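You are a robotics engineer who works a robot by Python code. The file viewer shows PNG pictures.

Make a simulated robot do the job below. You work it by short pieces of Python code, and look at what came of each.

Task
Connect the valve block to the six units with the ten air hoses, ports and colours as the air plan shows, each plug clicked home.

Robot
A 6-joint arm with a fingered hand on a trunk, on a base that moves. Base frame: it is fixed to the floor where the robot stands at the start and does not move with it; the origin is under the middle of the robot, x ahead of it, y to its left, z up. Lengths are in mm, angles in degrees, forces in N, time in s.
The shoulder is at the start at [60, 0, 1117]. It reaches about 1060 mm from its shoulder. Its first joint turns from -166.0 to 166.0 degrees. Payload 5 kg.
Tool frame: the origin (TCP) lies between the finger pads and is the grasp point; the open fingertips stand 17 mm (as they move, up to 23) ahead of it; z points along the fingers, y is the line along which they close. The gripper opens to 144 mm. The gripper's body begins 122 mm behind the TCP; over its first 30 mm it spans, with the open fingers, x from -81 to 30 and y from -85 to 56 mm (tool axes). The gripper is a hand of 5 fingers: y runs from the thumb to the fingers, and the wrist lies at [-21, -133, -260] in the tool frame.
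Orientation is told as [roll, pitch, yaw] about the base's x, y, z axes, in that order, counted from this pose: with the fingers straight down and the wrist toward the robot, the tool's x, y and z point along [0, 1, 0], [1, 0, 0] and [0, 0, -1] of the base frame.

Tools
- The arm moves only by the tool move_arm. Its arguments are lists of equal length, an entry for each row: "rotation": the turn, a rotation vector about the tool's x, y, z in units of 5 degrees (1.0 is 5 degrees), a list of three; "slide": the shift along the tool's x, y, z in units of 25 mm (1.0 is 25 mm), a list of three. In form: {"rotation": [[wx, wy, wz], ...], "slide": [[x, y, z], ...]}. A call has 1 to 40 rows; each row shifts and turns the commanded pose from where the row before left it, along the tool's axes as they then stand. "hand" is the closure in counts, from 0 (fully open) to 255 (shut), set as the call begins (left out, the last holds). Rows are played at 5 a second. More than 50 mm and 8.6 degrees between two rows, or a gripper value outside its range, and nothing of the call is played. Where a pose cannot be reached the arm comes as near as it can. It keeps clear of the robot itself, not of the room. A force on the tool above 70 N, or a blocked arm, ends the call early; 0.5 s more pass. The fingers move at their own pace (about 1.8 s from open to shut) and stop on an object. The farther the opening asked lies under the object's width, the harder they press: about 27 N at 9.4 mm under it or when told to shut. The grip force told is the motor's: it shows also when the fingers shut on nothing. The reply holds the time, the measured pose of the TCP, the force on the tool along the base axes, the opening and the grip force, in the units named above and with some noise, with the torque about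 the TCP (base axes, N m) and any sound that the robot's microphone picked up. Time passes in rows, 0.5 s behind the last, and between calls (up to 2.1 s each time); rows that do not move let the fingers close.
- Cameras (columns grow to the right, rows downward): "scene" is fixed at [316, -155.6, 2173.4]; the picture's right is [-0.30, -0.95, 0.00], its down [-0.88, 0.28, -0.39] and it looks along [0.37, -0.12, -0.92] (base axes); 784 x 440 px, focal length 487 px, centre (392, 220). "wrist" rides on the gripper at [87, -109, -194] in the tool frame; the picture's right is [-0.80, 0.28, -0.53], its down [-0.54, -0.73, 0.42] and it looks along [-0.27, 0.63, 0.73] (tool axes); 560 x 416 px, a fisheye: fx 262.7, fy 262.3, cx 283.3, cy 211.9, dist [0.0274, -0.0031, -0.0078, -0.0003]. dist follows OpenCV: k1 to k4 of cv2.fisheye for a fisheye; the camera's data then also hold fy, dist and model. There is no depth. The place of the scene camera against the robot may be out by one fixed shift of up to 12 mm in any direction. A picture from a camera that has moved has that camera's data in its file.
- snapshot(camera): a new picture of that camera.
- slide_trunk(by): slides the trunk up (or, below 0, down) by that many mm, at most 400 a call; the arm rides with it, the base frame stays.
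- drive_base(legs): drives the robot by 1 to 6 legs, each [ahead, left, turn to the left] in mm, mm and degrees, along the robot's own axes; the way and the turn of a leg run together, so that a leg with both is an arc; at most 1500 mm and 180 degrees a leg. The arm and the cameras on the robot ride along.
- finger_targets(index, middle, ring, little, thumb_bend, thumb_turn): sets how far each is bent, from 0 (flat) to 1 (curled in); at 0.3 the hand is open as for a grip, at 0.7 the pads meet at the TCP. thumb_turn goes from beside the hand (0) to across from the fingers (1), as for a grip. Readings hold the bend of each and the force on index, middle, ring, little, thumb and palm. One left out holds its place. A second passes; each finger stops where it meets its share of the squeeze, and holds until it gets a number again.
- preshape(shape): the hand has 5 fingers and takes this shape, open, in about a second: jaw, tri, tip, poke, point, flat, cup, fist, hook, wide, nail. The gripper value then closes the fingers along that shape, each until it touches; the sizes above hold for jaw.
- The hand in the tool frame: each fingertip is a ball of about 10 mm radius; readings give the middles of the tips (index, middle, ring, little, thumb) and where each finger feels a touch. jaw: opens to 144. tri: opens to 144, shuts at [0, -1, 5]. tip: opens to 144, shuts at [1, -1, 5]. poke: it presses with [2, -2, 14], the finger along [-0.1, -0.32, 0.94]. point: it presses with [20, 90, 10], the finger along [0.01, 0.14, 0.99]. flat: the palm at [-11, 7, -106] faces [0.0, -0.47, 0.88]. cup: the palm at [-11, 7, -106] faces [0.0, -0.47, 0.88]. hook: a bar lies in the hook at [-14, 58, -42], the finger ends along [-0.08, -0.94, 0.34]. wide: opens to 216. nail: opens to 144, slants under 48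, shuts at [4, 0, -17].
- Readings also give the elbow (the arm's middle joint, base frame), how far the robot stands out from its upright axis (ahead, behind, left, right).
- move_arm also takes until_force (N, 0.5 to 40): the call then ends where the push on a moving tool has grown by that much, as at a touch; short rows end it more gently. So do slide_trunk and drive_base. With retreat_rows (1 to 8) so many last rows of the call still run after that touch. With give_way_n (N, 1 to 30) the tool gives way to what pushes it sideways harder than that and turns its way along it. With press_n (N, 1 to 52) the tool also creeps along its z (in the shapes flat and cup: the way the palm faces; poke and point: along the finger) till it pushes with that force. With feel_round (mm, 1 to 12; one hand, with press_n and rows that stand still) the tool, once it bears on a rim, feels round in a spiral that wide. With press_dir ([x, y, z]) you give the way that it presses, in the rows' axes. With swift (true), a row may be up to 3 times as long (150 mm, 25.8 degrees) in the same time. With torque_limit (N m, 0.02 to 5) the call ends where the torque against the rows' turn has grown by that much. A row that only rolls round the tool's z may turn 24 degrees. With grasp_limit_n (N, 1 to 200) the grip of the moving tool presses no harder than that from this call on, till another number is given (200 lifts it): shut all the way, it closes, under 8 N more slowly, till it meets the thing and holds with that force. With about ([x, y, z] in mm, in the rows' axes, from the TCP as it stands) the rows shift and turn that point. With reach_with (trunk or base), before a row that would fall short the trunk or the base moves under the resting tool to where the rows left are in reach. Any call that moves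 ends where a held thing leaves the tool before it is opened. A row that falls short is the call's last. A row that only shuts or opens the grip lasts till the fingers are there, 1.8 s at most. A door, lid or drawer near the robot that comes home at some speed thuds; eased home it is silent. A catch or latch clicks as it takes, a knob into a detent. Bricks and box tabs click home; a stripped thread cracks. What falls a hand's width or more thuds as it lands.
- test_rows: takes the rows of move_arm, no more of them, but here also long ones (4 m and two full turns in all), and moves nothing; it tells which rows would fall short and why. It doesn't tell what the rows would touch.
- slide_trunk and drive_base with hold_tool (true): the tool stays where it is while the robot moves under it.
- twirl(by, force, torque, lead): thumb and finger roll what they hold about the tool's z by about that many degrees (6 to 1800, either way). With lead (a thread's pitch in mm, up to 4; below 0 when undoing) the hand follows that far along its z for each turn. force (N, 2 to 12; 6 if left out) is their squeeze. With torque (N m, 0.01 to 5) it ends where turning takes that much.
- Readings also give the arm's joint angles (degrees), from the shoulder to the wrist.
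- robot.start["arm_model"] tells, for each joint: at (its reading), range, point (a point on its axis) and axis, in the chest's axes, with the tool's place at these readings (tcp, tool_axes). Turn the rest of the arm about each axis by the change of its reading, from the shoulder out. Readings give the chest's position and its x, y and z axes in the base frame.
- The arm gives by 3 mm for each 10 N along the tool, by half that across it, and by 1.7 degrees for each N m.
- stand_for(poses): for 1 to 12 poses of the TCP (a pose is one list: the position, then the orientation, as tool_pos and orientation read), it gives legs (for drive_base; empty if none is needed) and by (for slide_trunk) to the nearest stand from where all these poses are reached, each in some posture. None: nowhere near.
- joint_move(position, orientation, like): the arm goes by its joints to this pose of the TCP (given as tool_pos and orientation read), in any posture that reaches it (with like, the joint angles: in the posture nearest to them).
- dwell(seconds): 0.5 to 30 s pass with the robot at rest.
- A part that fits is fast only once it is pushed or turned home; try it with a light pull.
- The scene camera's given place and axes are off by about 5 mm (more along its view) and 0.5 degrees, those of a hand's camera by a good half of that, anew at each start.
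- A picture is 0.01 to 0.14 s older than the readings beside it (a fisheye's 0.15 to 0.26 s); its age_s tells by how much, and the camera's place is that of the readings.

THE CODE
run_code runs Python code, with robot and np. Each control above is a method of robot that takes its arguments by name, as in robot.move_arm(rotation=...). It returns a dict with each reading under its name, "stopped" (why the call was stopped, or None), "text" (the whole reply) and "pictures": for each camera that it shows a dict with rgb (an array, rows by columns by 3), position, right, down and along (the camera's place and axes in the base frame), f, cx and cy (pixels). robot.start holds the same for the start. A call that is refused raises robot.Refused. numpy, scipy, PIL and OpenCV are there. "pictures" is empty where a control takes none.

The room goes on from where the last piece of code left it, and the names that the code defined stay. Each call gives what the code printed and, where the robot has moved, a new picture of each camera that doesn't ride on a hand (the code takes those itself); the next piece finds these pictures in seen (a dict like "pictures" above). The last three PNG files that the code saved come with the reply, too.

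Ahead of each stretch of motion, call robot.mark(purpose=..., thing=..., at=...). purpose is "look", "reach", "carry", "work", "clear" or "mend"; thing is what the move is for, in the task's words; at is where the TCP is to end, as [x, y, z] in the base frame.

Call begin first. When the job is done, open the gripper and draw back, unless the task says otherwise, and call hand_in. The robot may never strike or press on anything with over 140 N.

Request:
begin()

```text
The code runs in /workdir/runs/start0.
clock: 0.0
tool_pos: [380.7, 337.8, 1214.0]
orientation: [0.0, 0.0, -0.1]
force: [-1.1, -0.1, 0.3]
wrist_torque: [0.02, -0.03, -0.05]
grip_width: 143.8
gripper_force: 0.1
shape: jaw
bend: [0.3, 0.3, 0.3, 0.3, 0.3, 0.97]
finger forces: [0.1, 0.1, 0.1, 0.0, 0.0, 0.1]
fingertips: [[9.3, 81.1, 5.1], [-15.6, 81.4, 5.8], [-39.0, 82.8, -0.1], [-60.5, 80.5, -25.2], [-0.1, -82.6, 2.4]]
joint angles: [-59.2, -13.6, 0.0, 108.3, -56.8, 80.6, 44.4]
elbow: [36.6, -39.3, 1469.5]
trunk travel left (down, up): [-526.0, 64.0]
robot x, y, heading: [-3.8, 1.0, 0.2]
stands out: [489.0, 319.0, 443.0, 319.0]
chest position: [0.7, 1.2, 1117.4]
chest axes: [[1.0, 0.0, -0.0001], [0.0, 1.0, -0.0011], [0.0001, 0.0011, 1.0]]
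at 0 s; pictures: scene
```

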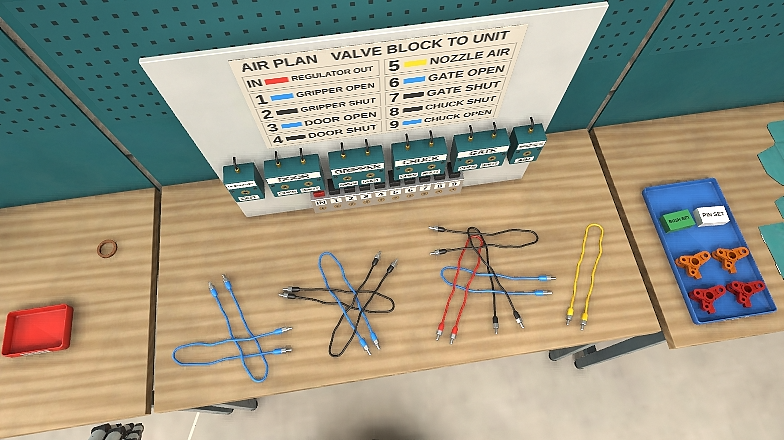

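```python
import pprint
st=robot.start
for k,v in st.items():
    if k!='pictures': 
        print(k); pprint.pprint(v,width=160)
p=st['pictures']['scene']
print({k:v for k,v in p.items() if k!='rgb'})
from PIL import Image
r=robot.snapshot(camera='wrist')
w=r['pictures']['wrist']
print({k:v for k,v in w.items() if k!='rgb'})
Image.fromarray(w['rgb']).resize((1120,832),Image.LANCZOS).save('w0.png')
Image.fromarray(p['rgb']).resize((784*2,880),Image.LANCZOS).save('s0.png')
print([m for m in dir(robot) if not m.startswith('_')])
```

```text
stopped
None
text
('clock: 0.0\n'
 'tool_pos: [380.7, 337.8, 1214.0]\n'
 'orientation: [0.0, 0.0, -0.1]\n'
 'force: [-1.1, -0.1, 0.3]\n'
 'wrist_torque: [0.02, -0.03, -0.05]\n'
 'grip_width: 143.8\n'
 'gripper_force: 0.1\n'
 'shape: jaw\n'
 'bend: [0.3, 0.3, 0.3, 0.3, 0.3, 0.97]\n'
 'finger forces: [0.1, 0.1, 0.1, 0.0, 0.0, 0.1]\n'
 'fingertips: [[9.3, 81.1, 5.1], [-15.6, 81.4, 5.8], [-39.0, 82.8, -0.1], [-60.5, 80.5, -25.2], [-0.1, -82.6, 2.4]]\n'
 'joint angles: [-59.2, -13.6, 0.0, 108.3, -56.8, 80.6, 44.4]\n'
 'elbow: [36.6, -39.3, 1469.5]\n'
 'trunk travel left (down, up): [-526.0, 64.0]\n'
 'robot x, y, heading: [-3.8, 1.0, 0.2]\n'
 'stands out: [489.0, 319.0, 443.0, 319.0]\n'
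 'chest position: [0.7, 1.2, 1117.4]\n'
 'chest axes: [[1.0, 0.0, -0.0001], [0.0, 1.0, -0.0011], [0.0001, 0.0011, 1.0]]')
clock
0.0
tool_pos
[380.7, 337.8, 1214.0]
orientation
[0.0, 0.0, -0.1]
force
[-1.1, -0.1, 0.3]
wrist_torque
[0.02, -0.03, -0.05]
grip_width
143.8
gripper_force
0.1
shape
'jaw'
bend
[0.3, 0.3, 0.3, 0.3, 0.3, 0.97]
finger forces
[0.1, 0.1, 0.1, 0.0, 0.0, 0.1]
fingertips
[[9.3, 81.1, 5.1], [-15.6, 81.4, 5.8], [-39.0, 82.8, -0.1], [-60.5, 80.5, -25.2], [-0.1, -82.6, 2.4]]
joint angles
[-59.2, -13.6, 0.0, 108.3, -56.8, 80.6, 44.4]
elbow
[36.6, -39.3, 1469.5]
trunk travel left (down, up)
[-526.0, 64.0]
robot x, y, heading
[-3.8, 1.0, 0.2]
stands out
[489.0, 319.0, 443.0, 319.0]
chest position
[0.7, 1.2, 1117.4]
chest axes
[[1.0, 0.0, -0.0001], [0.0, 1.0, -0.0011], [0.0001, 0.0011, 1.0]]
arm_model
{'at': [-59.25, -13.57, 0.0, 108.33, -56.79, 80.56, 44.39],
 'axis': [[0.0001, 0.0011, -1.0],
          [-0.8594, 0.5113, 0.0004],
          [0.0, 0.0, 0.0],
          [-0.8594, 0.5113, 0.0004],
          [0.5096, 0.8565, -0.0819],
          [-0.1833, 0.6201, -0.7628],
          [0.6014, 0.0015, -0.799]],
 'point': [[59.9, -1.0, -171.4],
           [59.9, -1.2, 0.2],
           [47.1, -22.7, 103.4],
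           [36.8, -40.2, 353.2],
           [105.4, 75.0, 381.5],
           [247.5, 314.0, 358.6],
           [289.6, 314.1, 302.7]],
 'range': [[-164.0, 164.0], [-84.0, 118.0], [0.0, 0.0], [2.0, 147.0], [-164.0, 164.0], [-164.0, 164.0], [-172.0, 172.0]],
 'slides': [False, False, False, False, False, False, False],
 'tcp': [380.7, 335.8, 98.4],
 'tool_axes': [[-0.0002, 1.0, 0.0017], [1.0, 0.0002, -0.0006], [-0.0006, 0.0017, -1.0]]}
{'position': array([ 316. , -155.6, 2173.4]), 'right': array([-0.3046, -0.9525,  0.    ]), 'down': array([-0.8769,  0.2805, -0.3904]), 'along': array([ 0.3719, -0.1189, -0.9206]), 'f': 486.9, 'cx': 392.0, 'cy': 220.0, 'age_s': 0.045}
{'position': array([ 270.6,  426.8, 1410.7]), 'right': array([ 0.2826, -0.7964,  0.5346]), 'down': array([-0.7256, -0.542 , -0.424 ]), 'along': array([ 0.6275, -0.2681, -0.731 ]), 'f': 262.7, 'cx': 283.3, 'cy': 211.9, 'fy': 262.3, 'dist': array([ 0.0274, -0.0031, -0.0078, -0.0003]), 'model': 'fisheye', 'age_s': 0.226}
['Refused', 'start']
at 0 s; pictures: w0.png, s0.png
```

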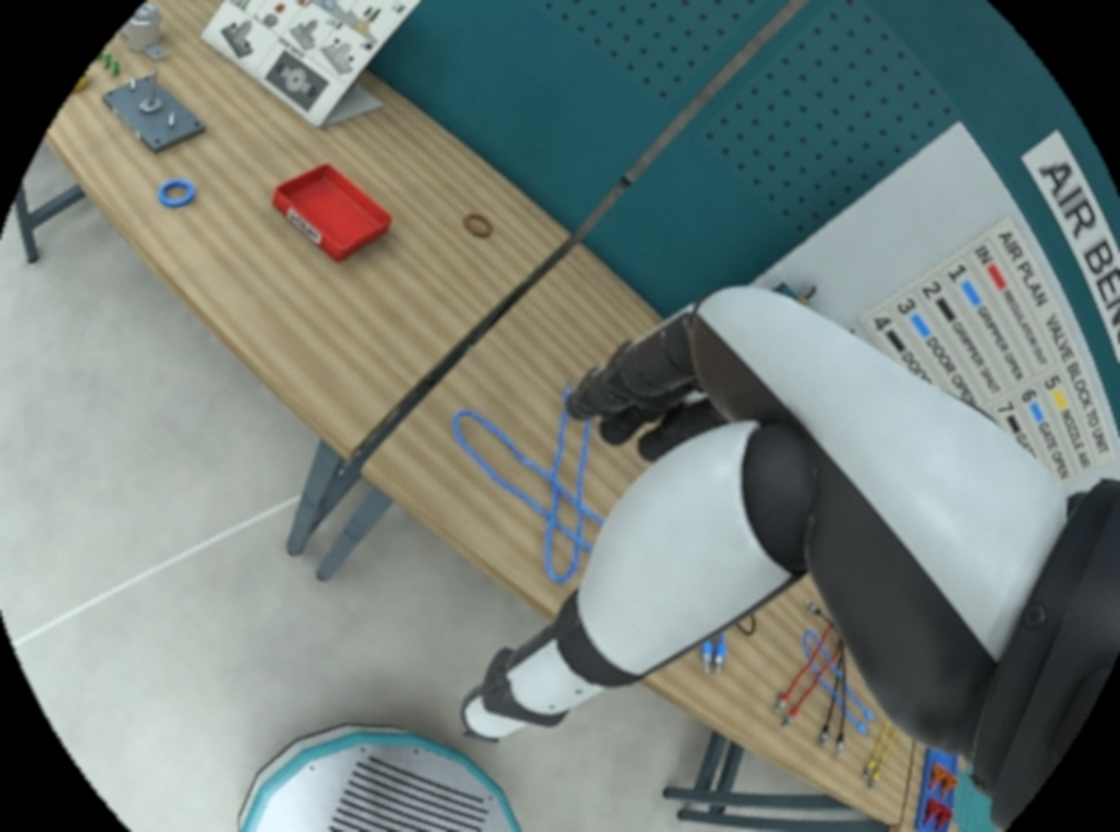

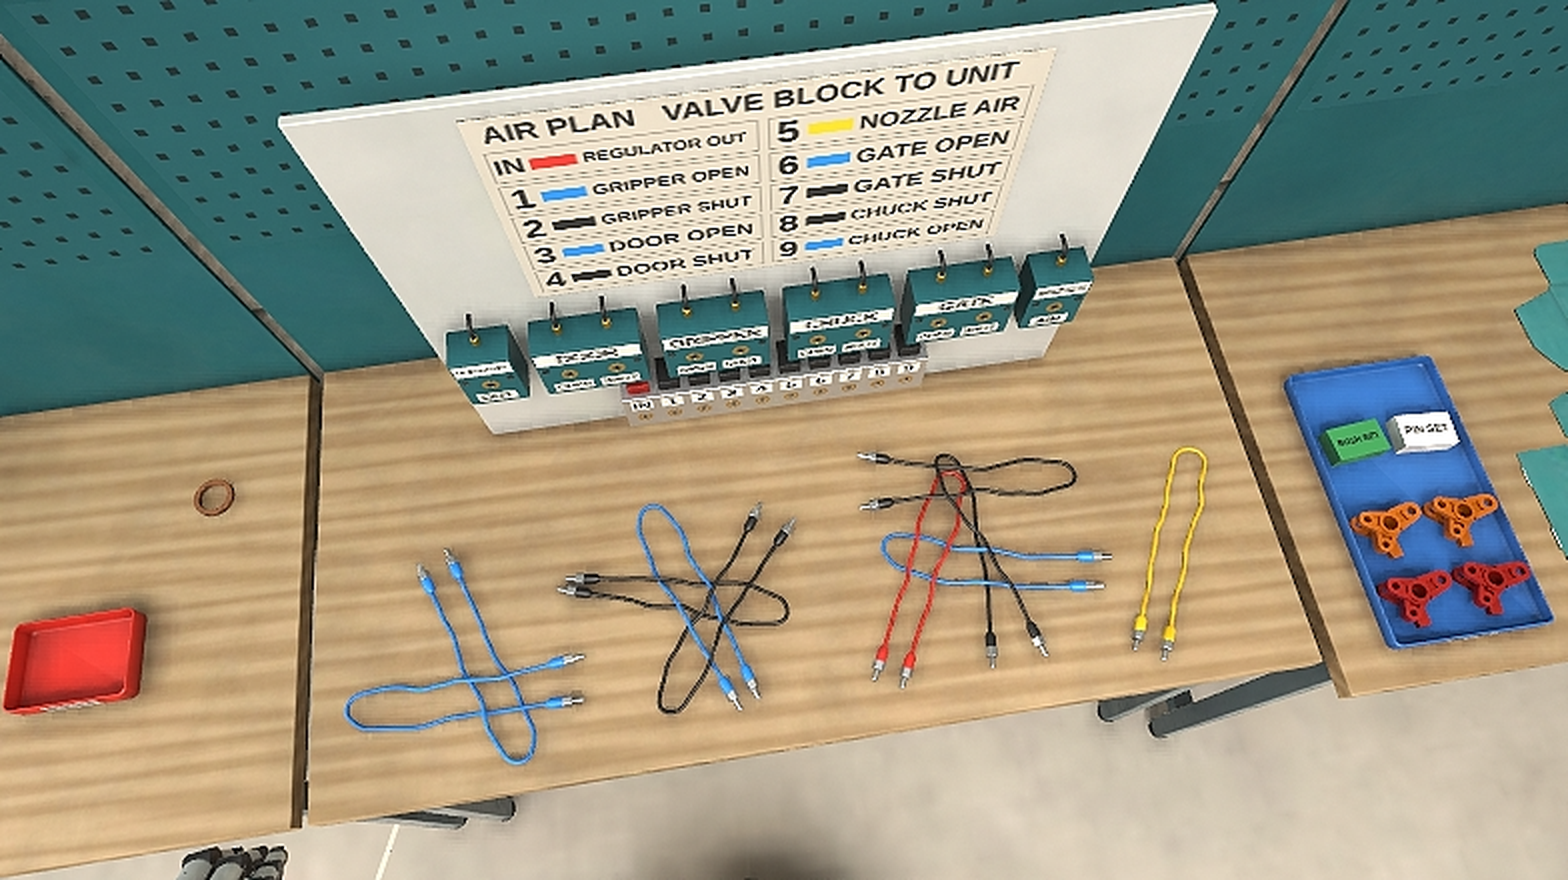

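```python
import cv2
def avg(cam,n=6):
    ps=[robot.snapshot(camera=cam)['pictures'][cam] for i in range(n)]
    p=dict(ps[-1]); p['rgb']=np.mean([q['rgb'].astype(float) for q in ps],0).round().astype(np.uint8)
    return p
S0=avg('scene',10)
def crop(p,x0,y0,x1,y1,s,name,grid=0):
    im=p['rgb'][y0:y1,x0:x1]
    im=cv2.resize(im,None,fx=s,fy=s,interpolation=cv2.INTER_CUBIC)
    if grid:
        im=im.copy()
        for x in range((x0//grid+1)*grid,x1,grid):
            X=int((x-x0+.5)*s); cv2.line(im,(X,0),(X,8),(255,0,255),1); cv2.putText(im,str(x),(X-12,20),0,.4,(255,0,255),1)
        for y in range((y0//grid+1)*grid,y1,grid):
            Y=int((y-y0+.5)*s); cv2.line(im,(0,Y),(8,Y),(255,0,255),1); cv2.putText(im,str(y),(10,Y+4),0,.4,(255,0,255),1)
    Image.fromarray(im).save(name)
crop(S0,210,110,400,230,8,'a.png',10)
crop(S0,370,105,560,225,8,'b.png',10)
crop(S0,160,210,630,400,3,'c.png',20)
print(robot.snapshot(camera='scene')['text'])
```

```text
taken
at 0 s; pictures: a.png, b.png, c.png
```

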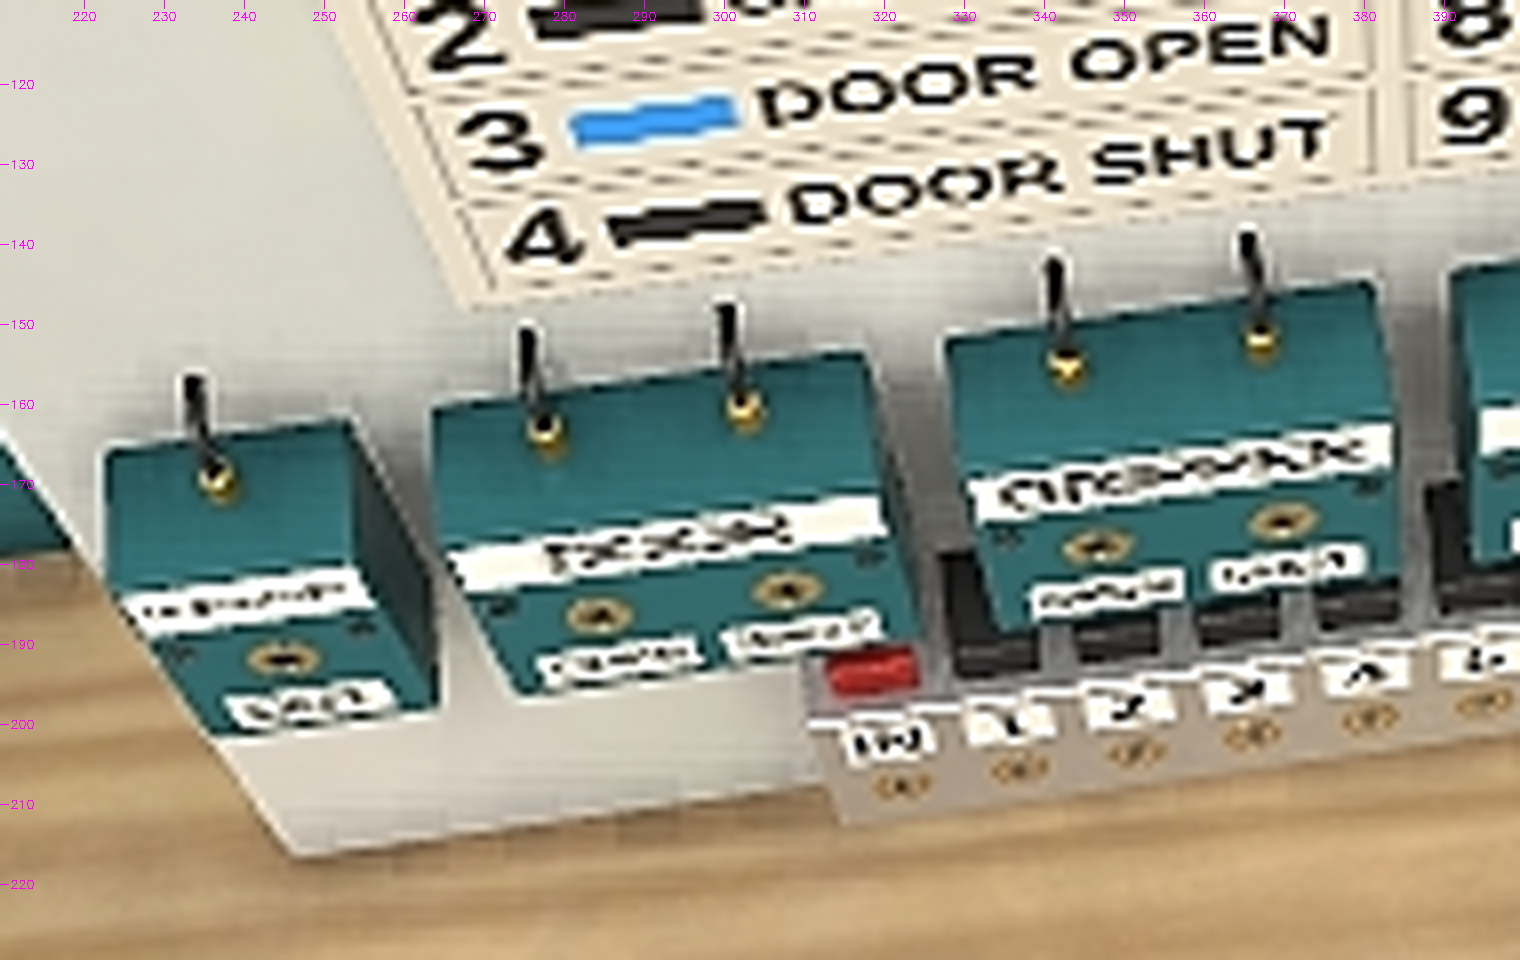

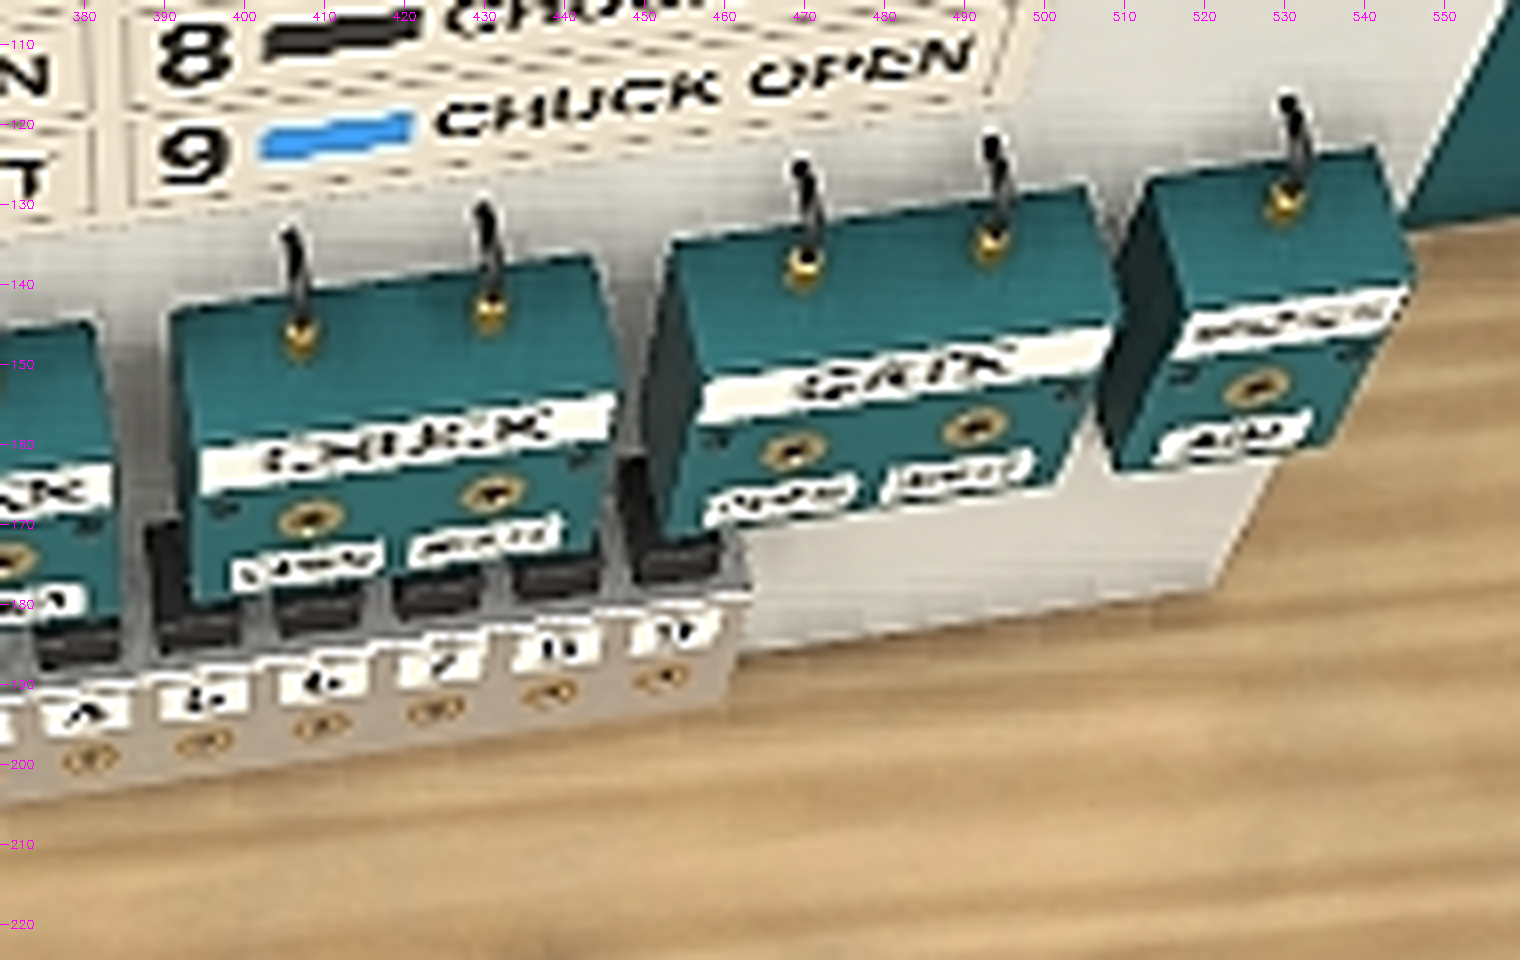

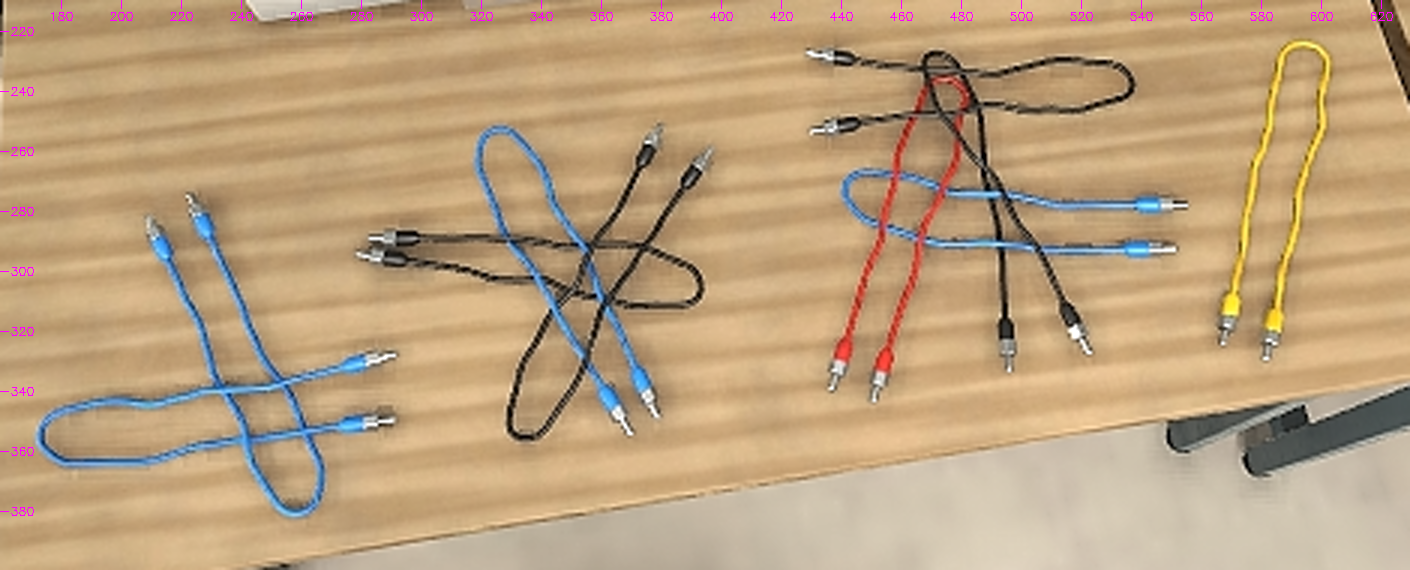

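```python
W0=avg('wrist',6)
def ray(p,u,v):
    x=(u-p['cx'])/p['f']; y=(v-p['cy'])/p.get('fy',p['f'])
    if p.get('model')=='fisheye':
        td=np.hypot(x,y); k=p['dist']; t=td
        for i in range(20):
            t=t-(t*(1+k[0]*t**2+k[1]*t**4+k[2]*t**6+k[3]*t**8)-td)/(1+3*k[0]*t**2+5*k[1]*t**4+7*k[2]*t**6+9*k[3]*t**8)
        s=np.sin(t)/max(td,1e-9); d=np.array([x*s,y*s,np.cos(t)])
    else: d=np.array([x,y,1.]); d/=np.linalg.norm(d)
    return d[0]*np.array(p['right'])+d[1]*np.array(p['down'])+d[2]*np.array(p['along'])
def proj(p,X):
    X=np.asarray(X,float); D=X-np.array(p['position'])
    x=D@np.array(p['right']); y=D@np.array(p['down']); z=D@np.array(p['along'])
    if p.get('model')=='fisheye':
        r=np.hypot(x,y); t=np.arctan2(r,z); k=p['dist']
        td=t*(1+k[0]*t**2+k[1]*t**4+k[2]*t**6+k[3]*t**8)
        return np.stack([p['cx']+p['f']*td*x/np.maximum(r,1e-9),p['cy']+p['fy']*td*y/np.maximum(r,1e-9)],-1)
    return np.stack([p['cx']+p['f']*x/z,p['cy']+p['f']*y/z],-1)
def onz(p,u,v,z):
    d=ray(p,u,v); o=np.array(p['position']); return o+d*(z-o[2])/d[2]
def tri(obs):
    A=np.zeros((3,3)); b=np.zeros(3)
    for p,u,v in obs:
        d=ray(p,u,v); M=np.eye(3)-np.outer(d,d); A+=M; b+=M@np.array(p['position'])
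    X=np.linalg.solve(A,b)
    return X,[np.round(proj(p,X)-[u,v],1) for p,u,v in obs]
np.set_printoptions(precision=2,suppress=True,linewidth=160)
crop(W0,120,60,330,310,5,'a.png',10)
crop(W0,330,280,520,416,7,'b.png',10)
crop(S0,0,170,300,420,5,'c.png',10)
```

```text
at 0 s; pictures: a.png, b.png, c.png
```

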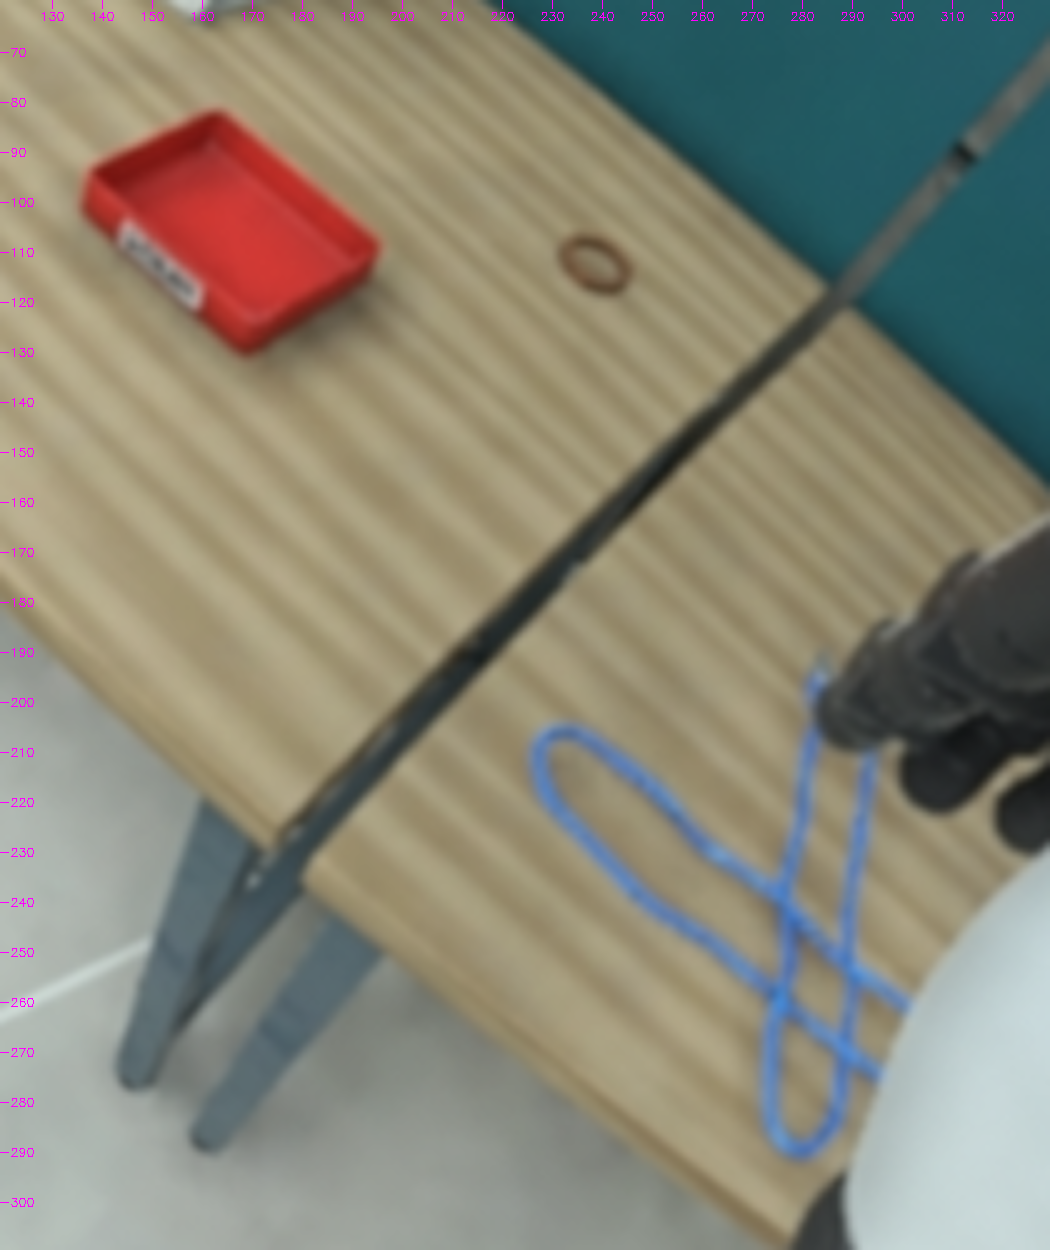

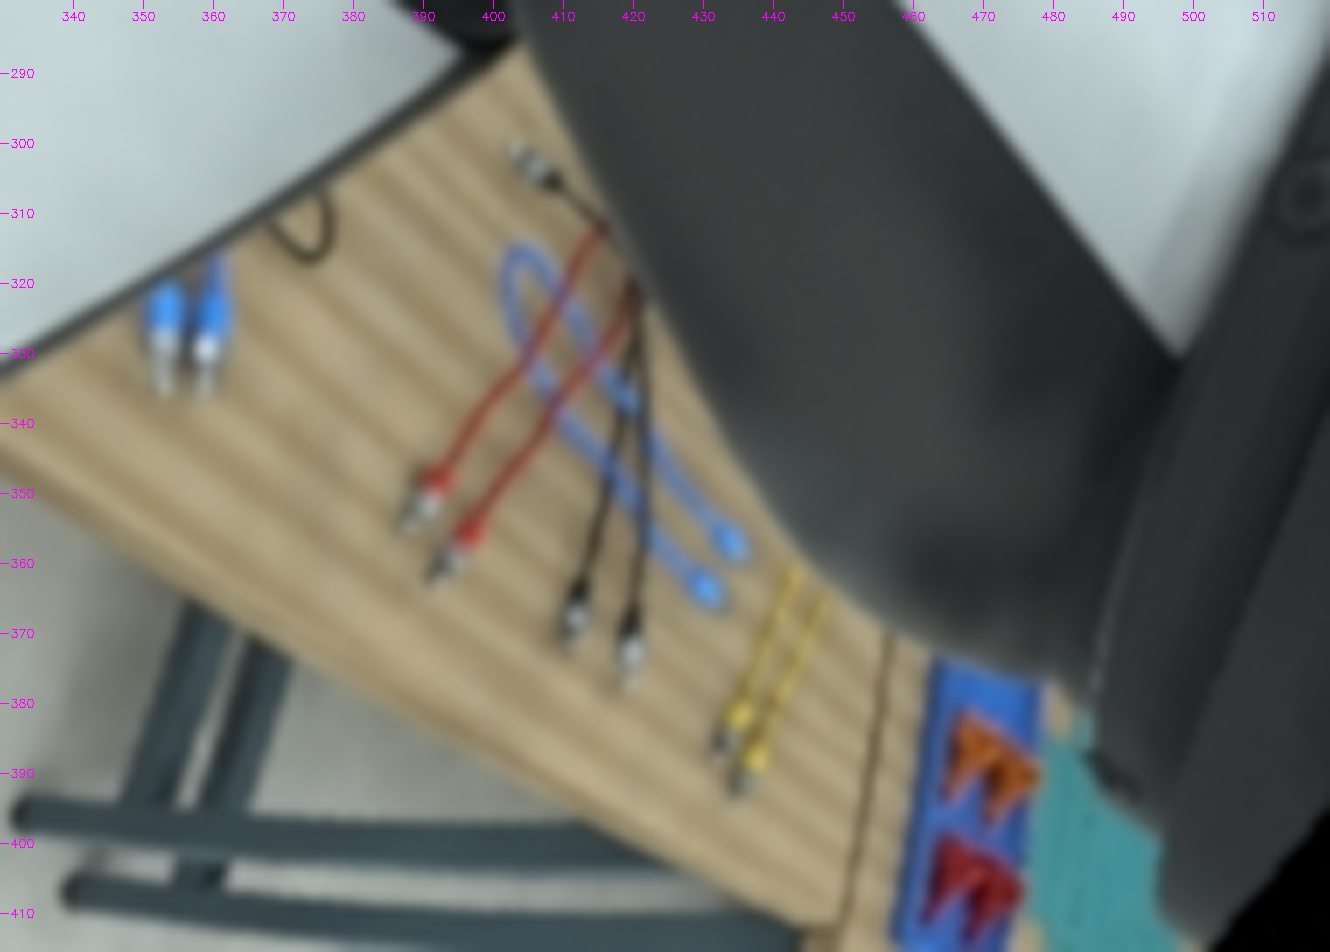

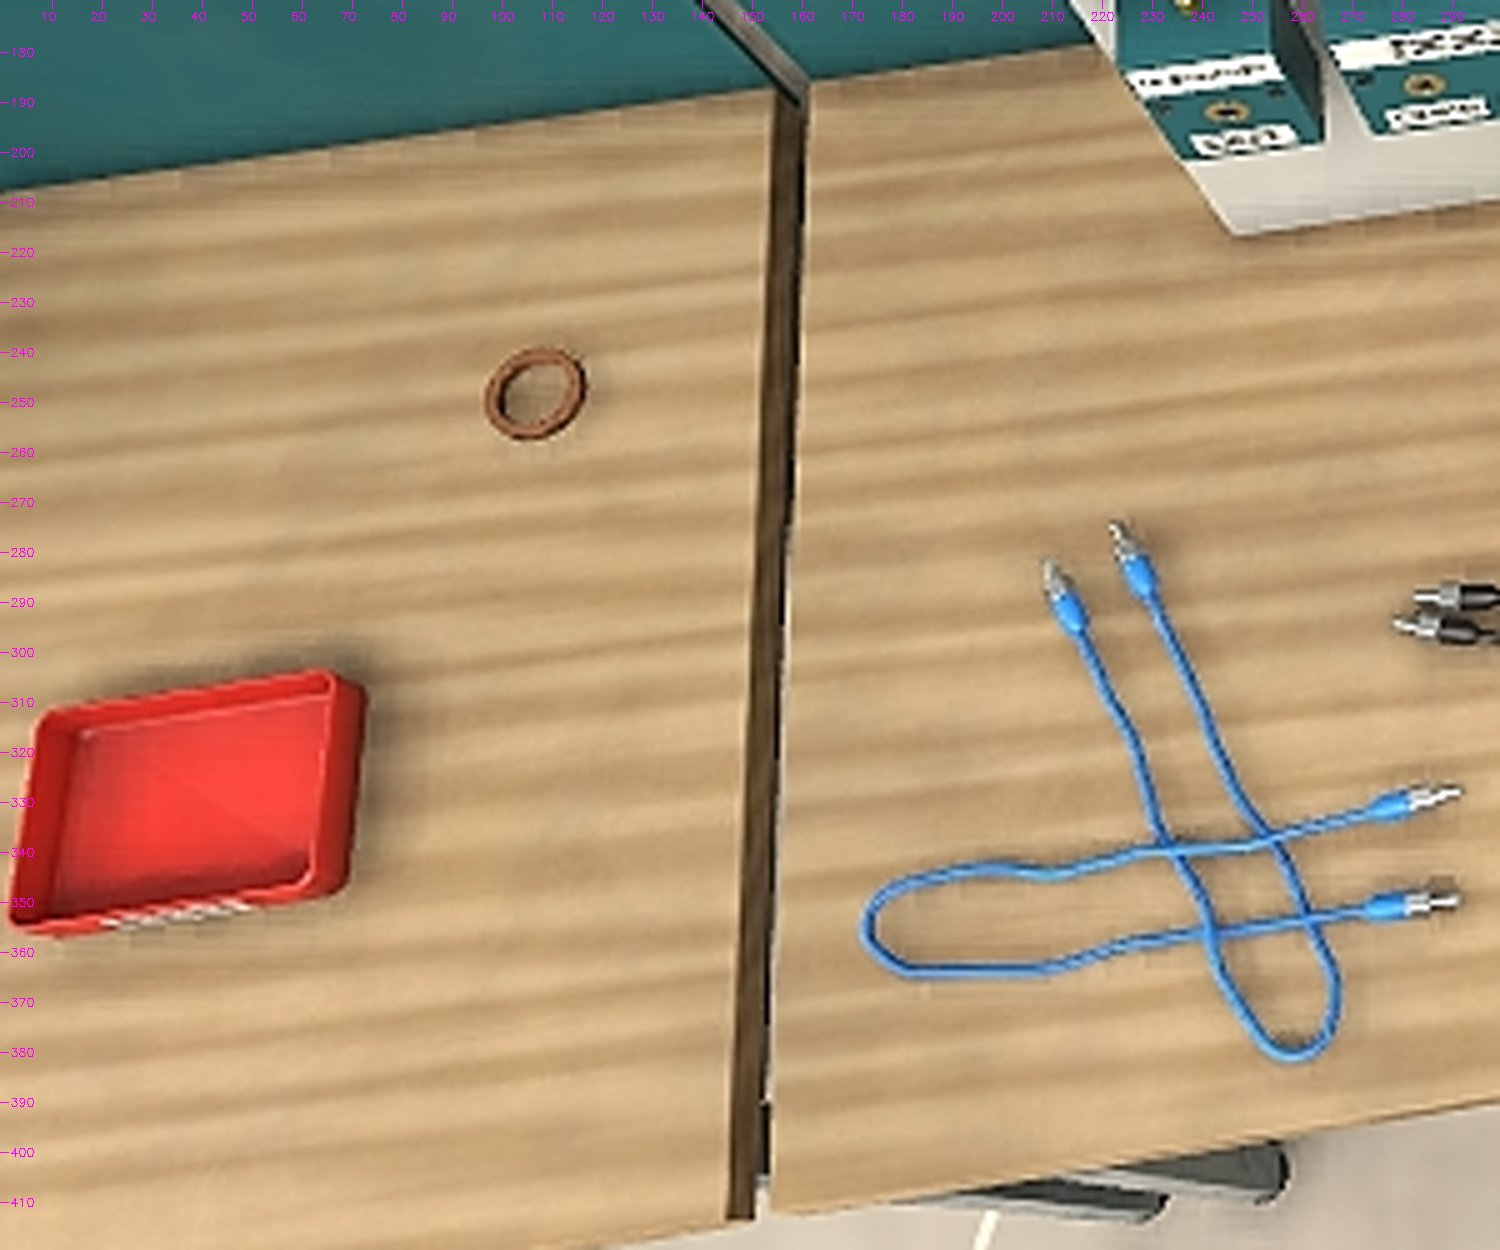

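```python
pairs={'ring':((106.5,248.3),(238.5,112.5)),'cross1':((233,339.5),(277,240)),'cross2':((242,356.5),(275.5,259.5)),'cross3':((253.5,337),(289,252.5)),'cross4':((261.5,353),(288.5,269)),
'loop':((258,380.7),(279.5,290)),'bp1':((363,341.5),(353,323.5)),'bp2':((374,336),(359.7,324.5)),'r1':((440.5,326.5),(391.7,348.5)),'r2':((454.3,329.5),(396.7,355.5)),
'b1':((541.5,277.5),(434,357)),'b2':((538.5,292.5),(430.5,364)),'y1':((570,311),(435.2,381.7)),'y2':((584.5,316.3),(437.5,387.5)),'corner':((153.5,412),(181,233))}
for k,(a,b) in pairs.items():
    print(k,*tri([(S0,a[0]+.5,a[1]+.5),(W0,*b)]))
```

```text
ring [1031.93  502.08  826.98] [array([-3. , -0.7]), array([0.6, 2.1])]
cross1 [662.23 195.38 826.49] [array([-2.9, -2.3]), array([0.1, 3.5])]
cross2 [609.16 179.37 823.41] [array([-2. , -1.9]), array([0. , 2.7])]
cross3 [654.8  142.81 815.7 ] [array([-2.7, -2.5]), array([0.1, 3.4])]
cross4 [605.37 129.46 817.9 ] [array([-2.5, -2.6]), array([-0. ,  3.4])]
loop [530.89 146.15 836.31] [array([-1.3, -1.5]), array([-0.1,  1.9])]
bp1 [ 548.33 -143.83  822.07] [array([-1.5, -2.2]), array([-0.1,  2.2])]
bp2 [ 554.98 -176.3   820.62] [array([-1.8, -2.6]), array([-0.1,  2.6])]
r1 [ 522.74 -358.98  823.96] [array([-1.6, -2.4]), array([-0.1,  2.1])]
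r2 [ 503.48 -391.92  826.49] [array([-1.7, -2.6]), array([-0.1,  2.2])]
b1 [ 562.4  -681.2   828.94] [array([-1.1, -1.5]), array([-0. ,  1.1])]
b2 [ 525.25 -655.28  827.75] [array([-1.1, -1.6]), array([-0. ,  1.2])]
y1 [ 452.2  -716.63  827.96] [array([-1.5, -2.3]), array([-0.1,  1.5])]
y2 [ 427.91 -748.75  826.81] [array([-1.8, -2.7]), array([-0.1,  1.8])]
corner [542.21 431.   804.98] [array([-1.8, -1.3]), array([0.1, 2.3])]
at 0 s; pictures: none, as the robot has not moved
```

```python
ZT=820
def s2(u,v,z): return onz(S0,u+.5,v+.5,z)
A=s2(246,216.3,ZT);B=s2(521.3,177.7,ZT)
print('board bottom',A,B,np.linalg.norm(A-B),np.degrees(np.arctan2(*(B-A)[[1,0]])))
c1=s2(153.5,412,ZT);c2=s2(662,330,ZT);c3=s2(161,186,ZT);c4=s2(591,128,ZT)
print('table',c1,c2,c3,c4,np.degrees(np.arctan2(*(c2-c1)[[1,0]])))
ey=(A-B)/np.linalg.norm(A-B); ex=np.array([ey[1],-ey[0],0]); print(ex,ey)
def onpl(p,u,v,P,n):
    d=ray(p,u,v); o=np.array(p['position']); return o+d*((P-o)@n)/(d@n)
O=(A+B)/2
def loc(X): return np.array([(X-O)@ex,(X-O)@ey,X[2]-ZT])
for nm,(u,v) in dict(tl=(139.5,59),tr=(608,2.5),u1l=(222.7,165.7),u1r=(253,162),u2l=(263.5,160.5),u2r=(317.5,153.5),u6r=(541.3,123)).items():
    print(nm,loc(onpl(S0,u+.5,v+.5,O,ex)))
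# unit top plane
ztop=onpl(S0,264,161,O,ex)[2]
for nm,(u,v) in dict(u1l=(224.5,184),u2l=(265,179),u2r=(319,171.3),u4l=(394.5,160.5),u6r=(546,140)).items(): print(nm,loc(s2(u,v,ztop)))
US=dict(REG=(244.8,191.8),DO=(284.3,186.2),DS=(307.6,183),GrO=(346.4,177.7),GrS=(369.6,174.6),CO=(408.3,169.3),CS=(431,166.1),GaO=(468.7,160.8),GaS=(491.2,157.8),NOZ=(526.5,152.8))
VS={'IN':(322,207.5),1:(336.8,205.5),2:(351.5,203.2),3:(366,201.2),4:(380.6,199.2),5:(395,197),6:(409.6,195),7:(423.8,193),8:(438.2,190.9),9:(452.2,188.9)}
for dep in (60,70,80):
    print(dep,[loc(onpl(S0,u+.5,v+.5,O-ex*dep,ex)).round() for u,v in US.values()])
    print(dep,[loc(onpl(S0,u+.5,v+.5,O-ex*dep,ex)).round() for u,v in VS.values()])
print(s2(292,328,828),s2(273,332,828),np.linalg.norm(s2(292,328,828)-s2(273,332,828)))
```

```text
board bottom [1006.96   86.01  820.  ] [ 874.36 -761.14  820.  ] 857.4710333226996 -98.89530554079678
table [535.2  420.52 820.  ] [ 320.92 -939.33  820.  ] [1188.9   317.95  820.  ] [  973.96 -1053.17   820.  ] -98.95481046527574
[ 0.99 -0.15  0.  ] [0.15 0.99 0.  ]
tl [  0.   424.55 685.61]
tr [   0.   -418.82  686.99]
u1l [  0.   402.44 304.08]
u1r [  0.   328.83 302.47]
u2l [  0.   302.9  302.92]
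u2r [  0.   169.26 301.9 ]
u6r [   0.   -404.38  304.68]
u1l [-50.84 399.5  302.92]
u2l [-52.22 301.99 302.92]
u2r [-51.23 170.33 302.92]
u4l [-49.73 -16.9  302.92]
u6r [ -49.96 -403.06  302.92]
60 [array([-60., 361., 267.]), array([-60., 263., 268.]), array([-60., 205., 268.]), array([-60., 107., 268.]), array([-60.,  48., 267.]), array([-60., -51., 267.]), array([ -60., -109.,  268.]), array([ -60., -207.,  268.]), array([ -60., -266.,  268.]), array([ -60., -359.,  269.])]
60 [array([-60., 189., 114.]), array([-60., 147., 113.]), array([-60., 106., 115.]), array([-60.,  65., 115.]), array([-60.,  23., 114.]), array([-60., -18., 116.]), array([-60., -59., 115.]), array([ -60., -100.,  115.]), array([ -60., -142.,  116.]), array([ -60., -182.,  116.])]
70 [array([-70., 356., 285.]), array([-70., 260., 286.]), array([-70., 203., 286.]), array([-70., 107., 286.]), array([-70.,  49., 286.]), array([-70., -49., 286.]), array([ -70., -106.,  286.]), array([ -70., -202.,  287.]), array([ -70., -260.,  286.]), array([ -70., -351.,  287.])]
70 [array([-70., 187., 135.]), array([-70., 146., 135.]), array([-70., 105., 136.]), array([-70.,  65., 136.]), array([-70.,  24., 136.]), array([-70., -16., 137.]), array([-70., -57., 136.]), array([-70., -97., 136.]), array([ -70., -138.,  137.]), array([ -70., -177.,  137.])]
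80 [array([-80., 352., 304.]), array([-80., 257., 305.]), array([-80., 200., 305.]), array([-80., 106., 305.]), array([-80.,  49., 304.]), array([-80., -46., 304.]), array([ -80., -103.,  305.]), array([ -80., -197.,  305.]), array([ -80., -254.,  305.]), array([ -80., -344.,  306.])]
80 [array([-80., 185., 156.]), array([-80., 145., 156.]), array([-80., 105., 157.]), array([-80.,  65., 157.]), array([-80.,  25., 157.]), array([-80., -14., 158.]), array([-80., -55., 158.]), array([-80., -94., 158.]), array([ -80., -134.,  158.]), array([ -80., -173.,  158.])]
[634.78  29.   828.  ] [640.    80.96 828.  ] 52.21554985269162
at 0 s; pictures: none, as the robot has not moved
```

```python
from scipy.spatial.transform import Rotation as Rot
am=robot.start['arm_model']
JI=[0,1,3,4,5,6]
AX=np.array(am['axis'])[JI]; AX/=np.linalg.norm(AX,axis=1)[:,None]; PT=np.array(am['point'])[JI]; Q0=np.array(am['at'])[JI]; RNG=np.array(am['range'])[JI]
T0=np.array(am['tcp']); R0=Rot.from_matrix(np.array(am['tool_axes']).T).as_matrix()
def rod(a,t):
    K=np.array([[0,-a[2],a[1]],[a[2],0,-a[0]],[-a[1],a[0],0]]); return np.eye(3)+np.sin(t)*K+(1-np.cos(t))*K@K
def fk(q,full=False):
    R=np.eye(3); t=np.zeros(3); ax=[];pt=[]
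    for i in range(6):
        ax.append(R@AX[i]); pt.append(R@PT[i]+t)
        Ri=rod(AX[i],np.radians(q[i]-Q0[i])); t=t+R@(PT[i]-Ri@PT[i]); R=R@Ri
    p=R@T0+t
    return (p,R@R0,np.array(ax),np.array(pt)) if full else (p,R@R0)
def ik(p,R,q,it=60,lim=True):
    q=np.array(q,float)
    for k in range(it):
        P,RR,ax,pt=fk(q,True)
        e=np.r_[(p-P)/300,Rot.from_matrix(R@RR.T).as_rotvec()]
        if np.linalg.norm(e)<2e-4: return q,True
        J=np.r_[np.cross(ax,P-pt).T/300,ax.T]
        dq=np.degrees(J.T@np.linalg.solve(J@J.T+1e-4*np.eye(6),e))
        m=np.abs(dq).max()
        if m>25: dq*=25/m
        q+=dq
        if lim: q=np.clip(q,RNG[:,0],RNG[:,1])
    return q,False
RB=np.array([[0,1,0],[1,0,0],[0,0,-1.]]).T
def o2R(o): return Rot.from_euler('xyz',o,degrees=True).as_matrix()@RB
def R2o(R): return Rot.from_matrix(R@RB.T).as_euler('xyz',degrees=True)
def Rz(a): return rod([0,0,1],np.radians(a))
Z=np.array([0,0,1.])
def Rplug(az,th,roll=0,sg=1):
    d=np.array([np.cos(np.radians(az)),np.sin(np.radians(az)),0]); c,s=np.cos(np.radians(th)),np.sin(np.radians(th))
    x=sg*(c*d+s*Z); z=s*d-c*Z; R=np.array([x,np.cross(z,x),z]).T
    return rod(d,np.radians(roll))@R
def allik(p,R,n=30,seed=0):
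    rs=np.random.RandomState(seed); out=[]
    for i in range(n):
        q=np.array([-np.degrees(np.arctan2(p[1],p[0]-60)),30,80,*rs.uniform(-170,170,3)])
        q,ok=ik(p,R,q,lim=False)
        q=(q+180)%360-180
        if ok and q[2]>0 and abs(q[0])<120 and not any(np.abs(q-o).max()<1 for o in out): out.append(q)
    return out
print(fk(Q0))
crop(S0,420,215,560,345,9,'a.png',10)
crop(S0,270,240,410,365,9,'b.png',10)
crop(S0,200,265,300,390,9,'c.png',10)
```

```text
(array([380.7, 335.8,  98.4]), array([[-0.,  1., -0.],
       [ 1.,  0.,  0.],
       [ 0., -0., -1.]]))
at 0 s; pictures: a.png, b.png, c.png
```

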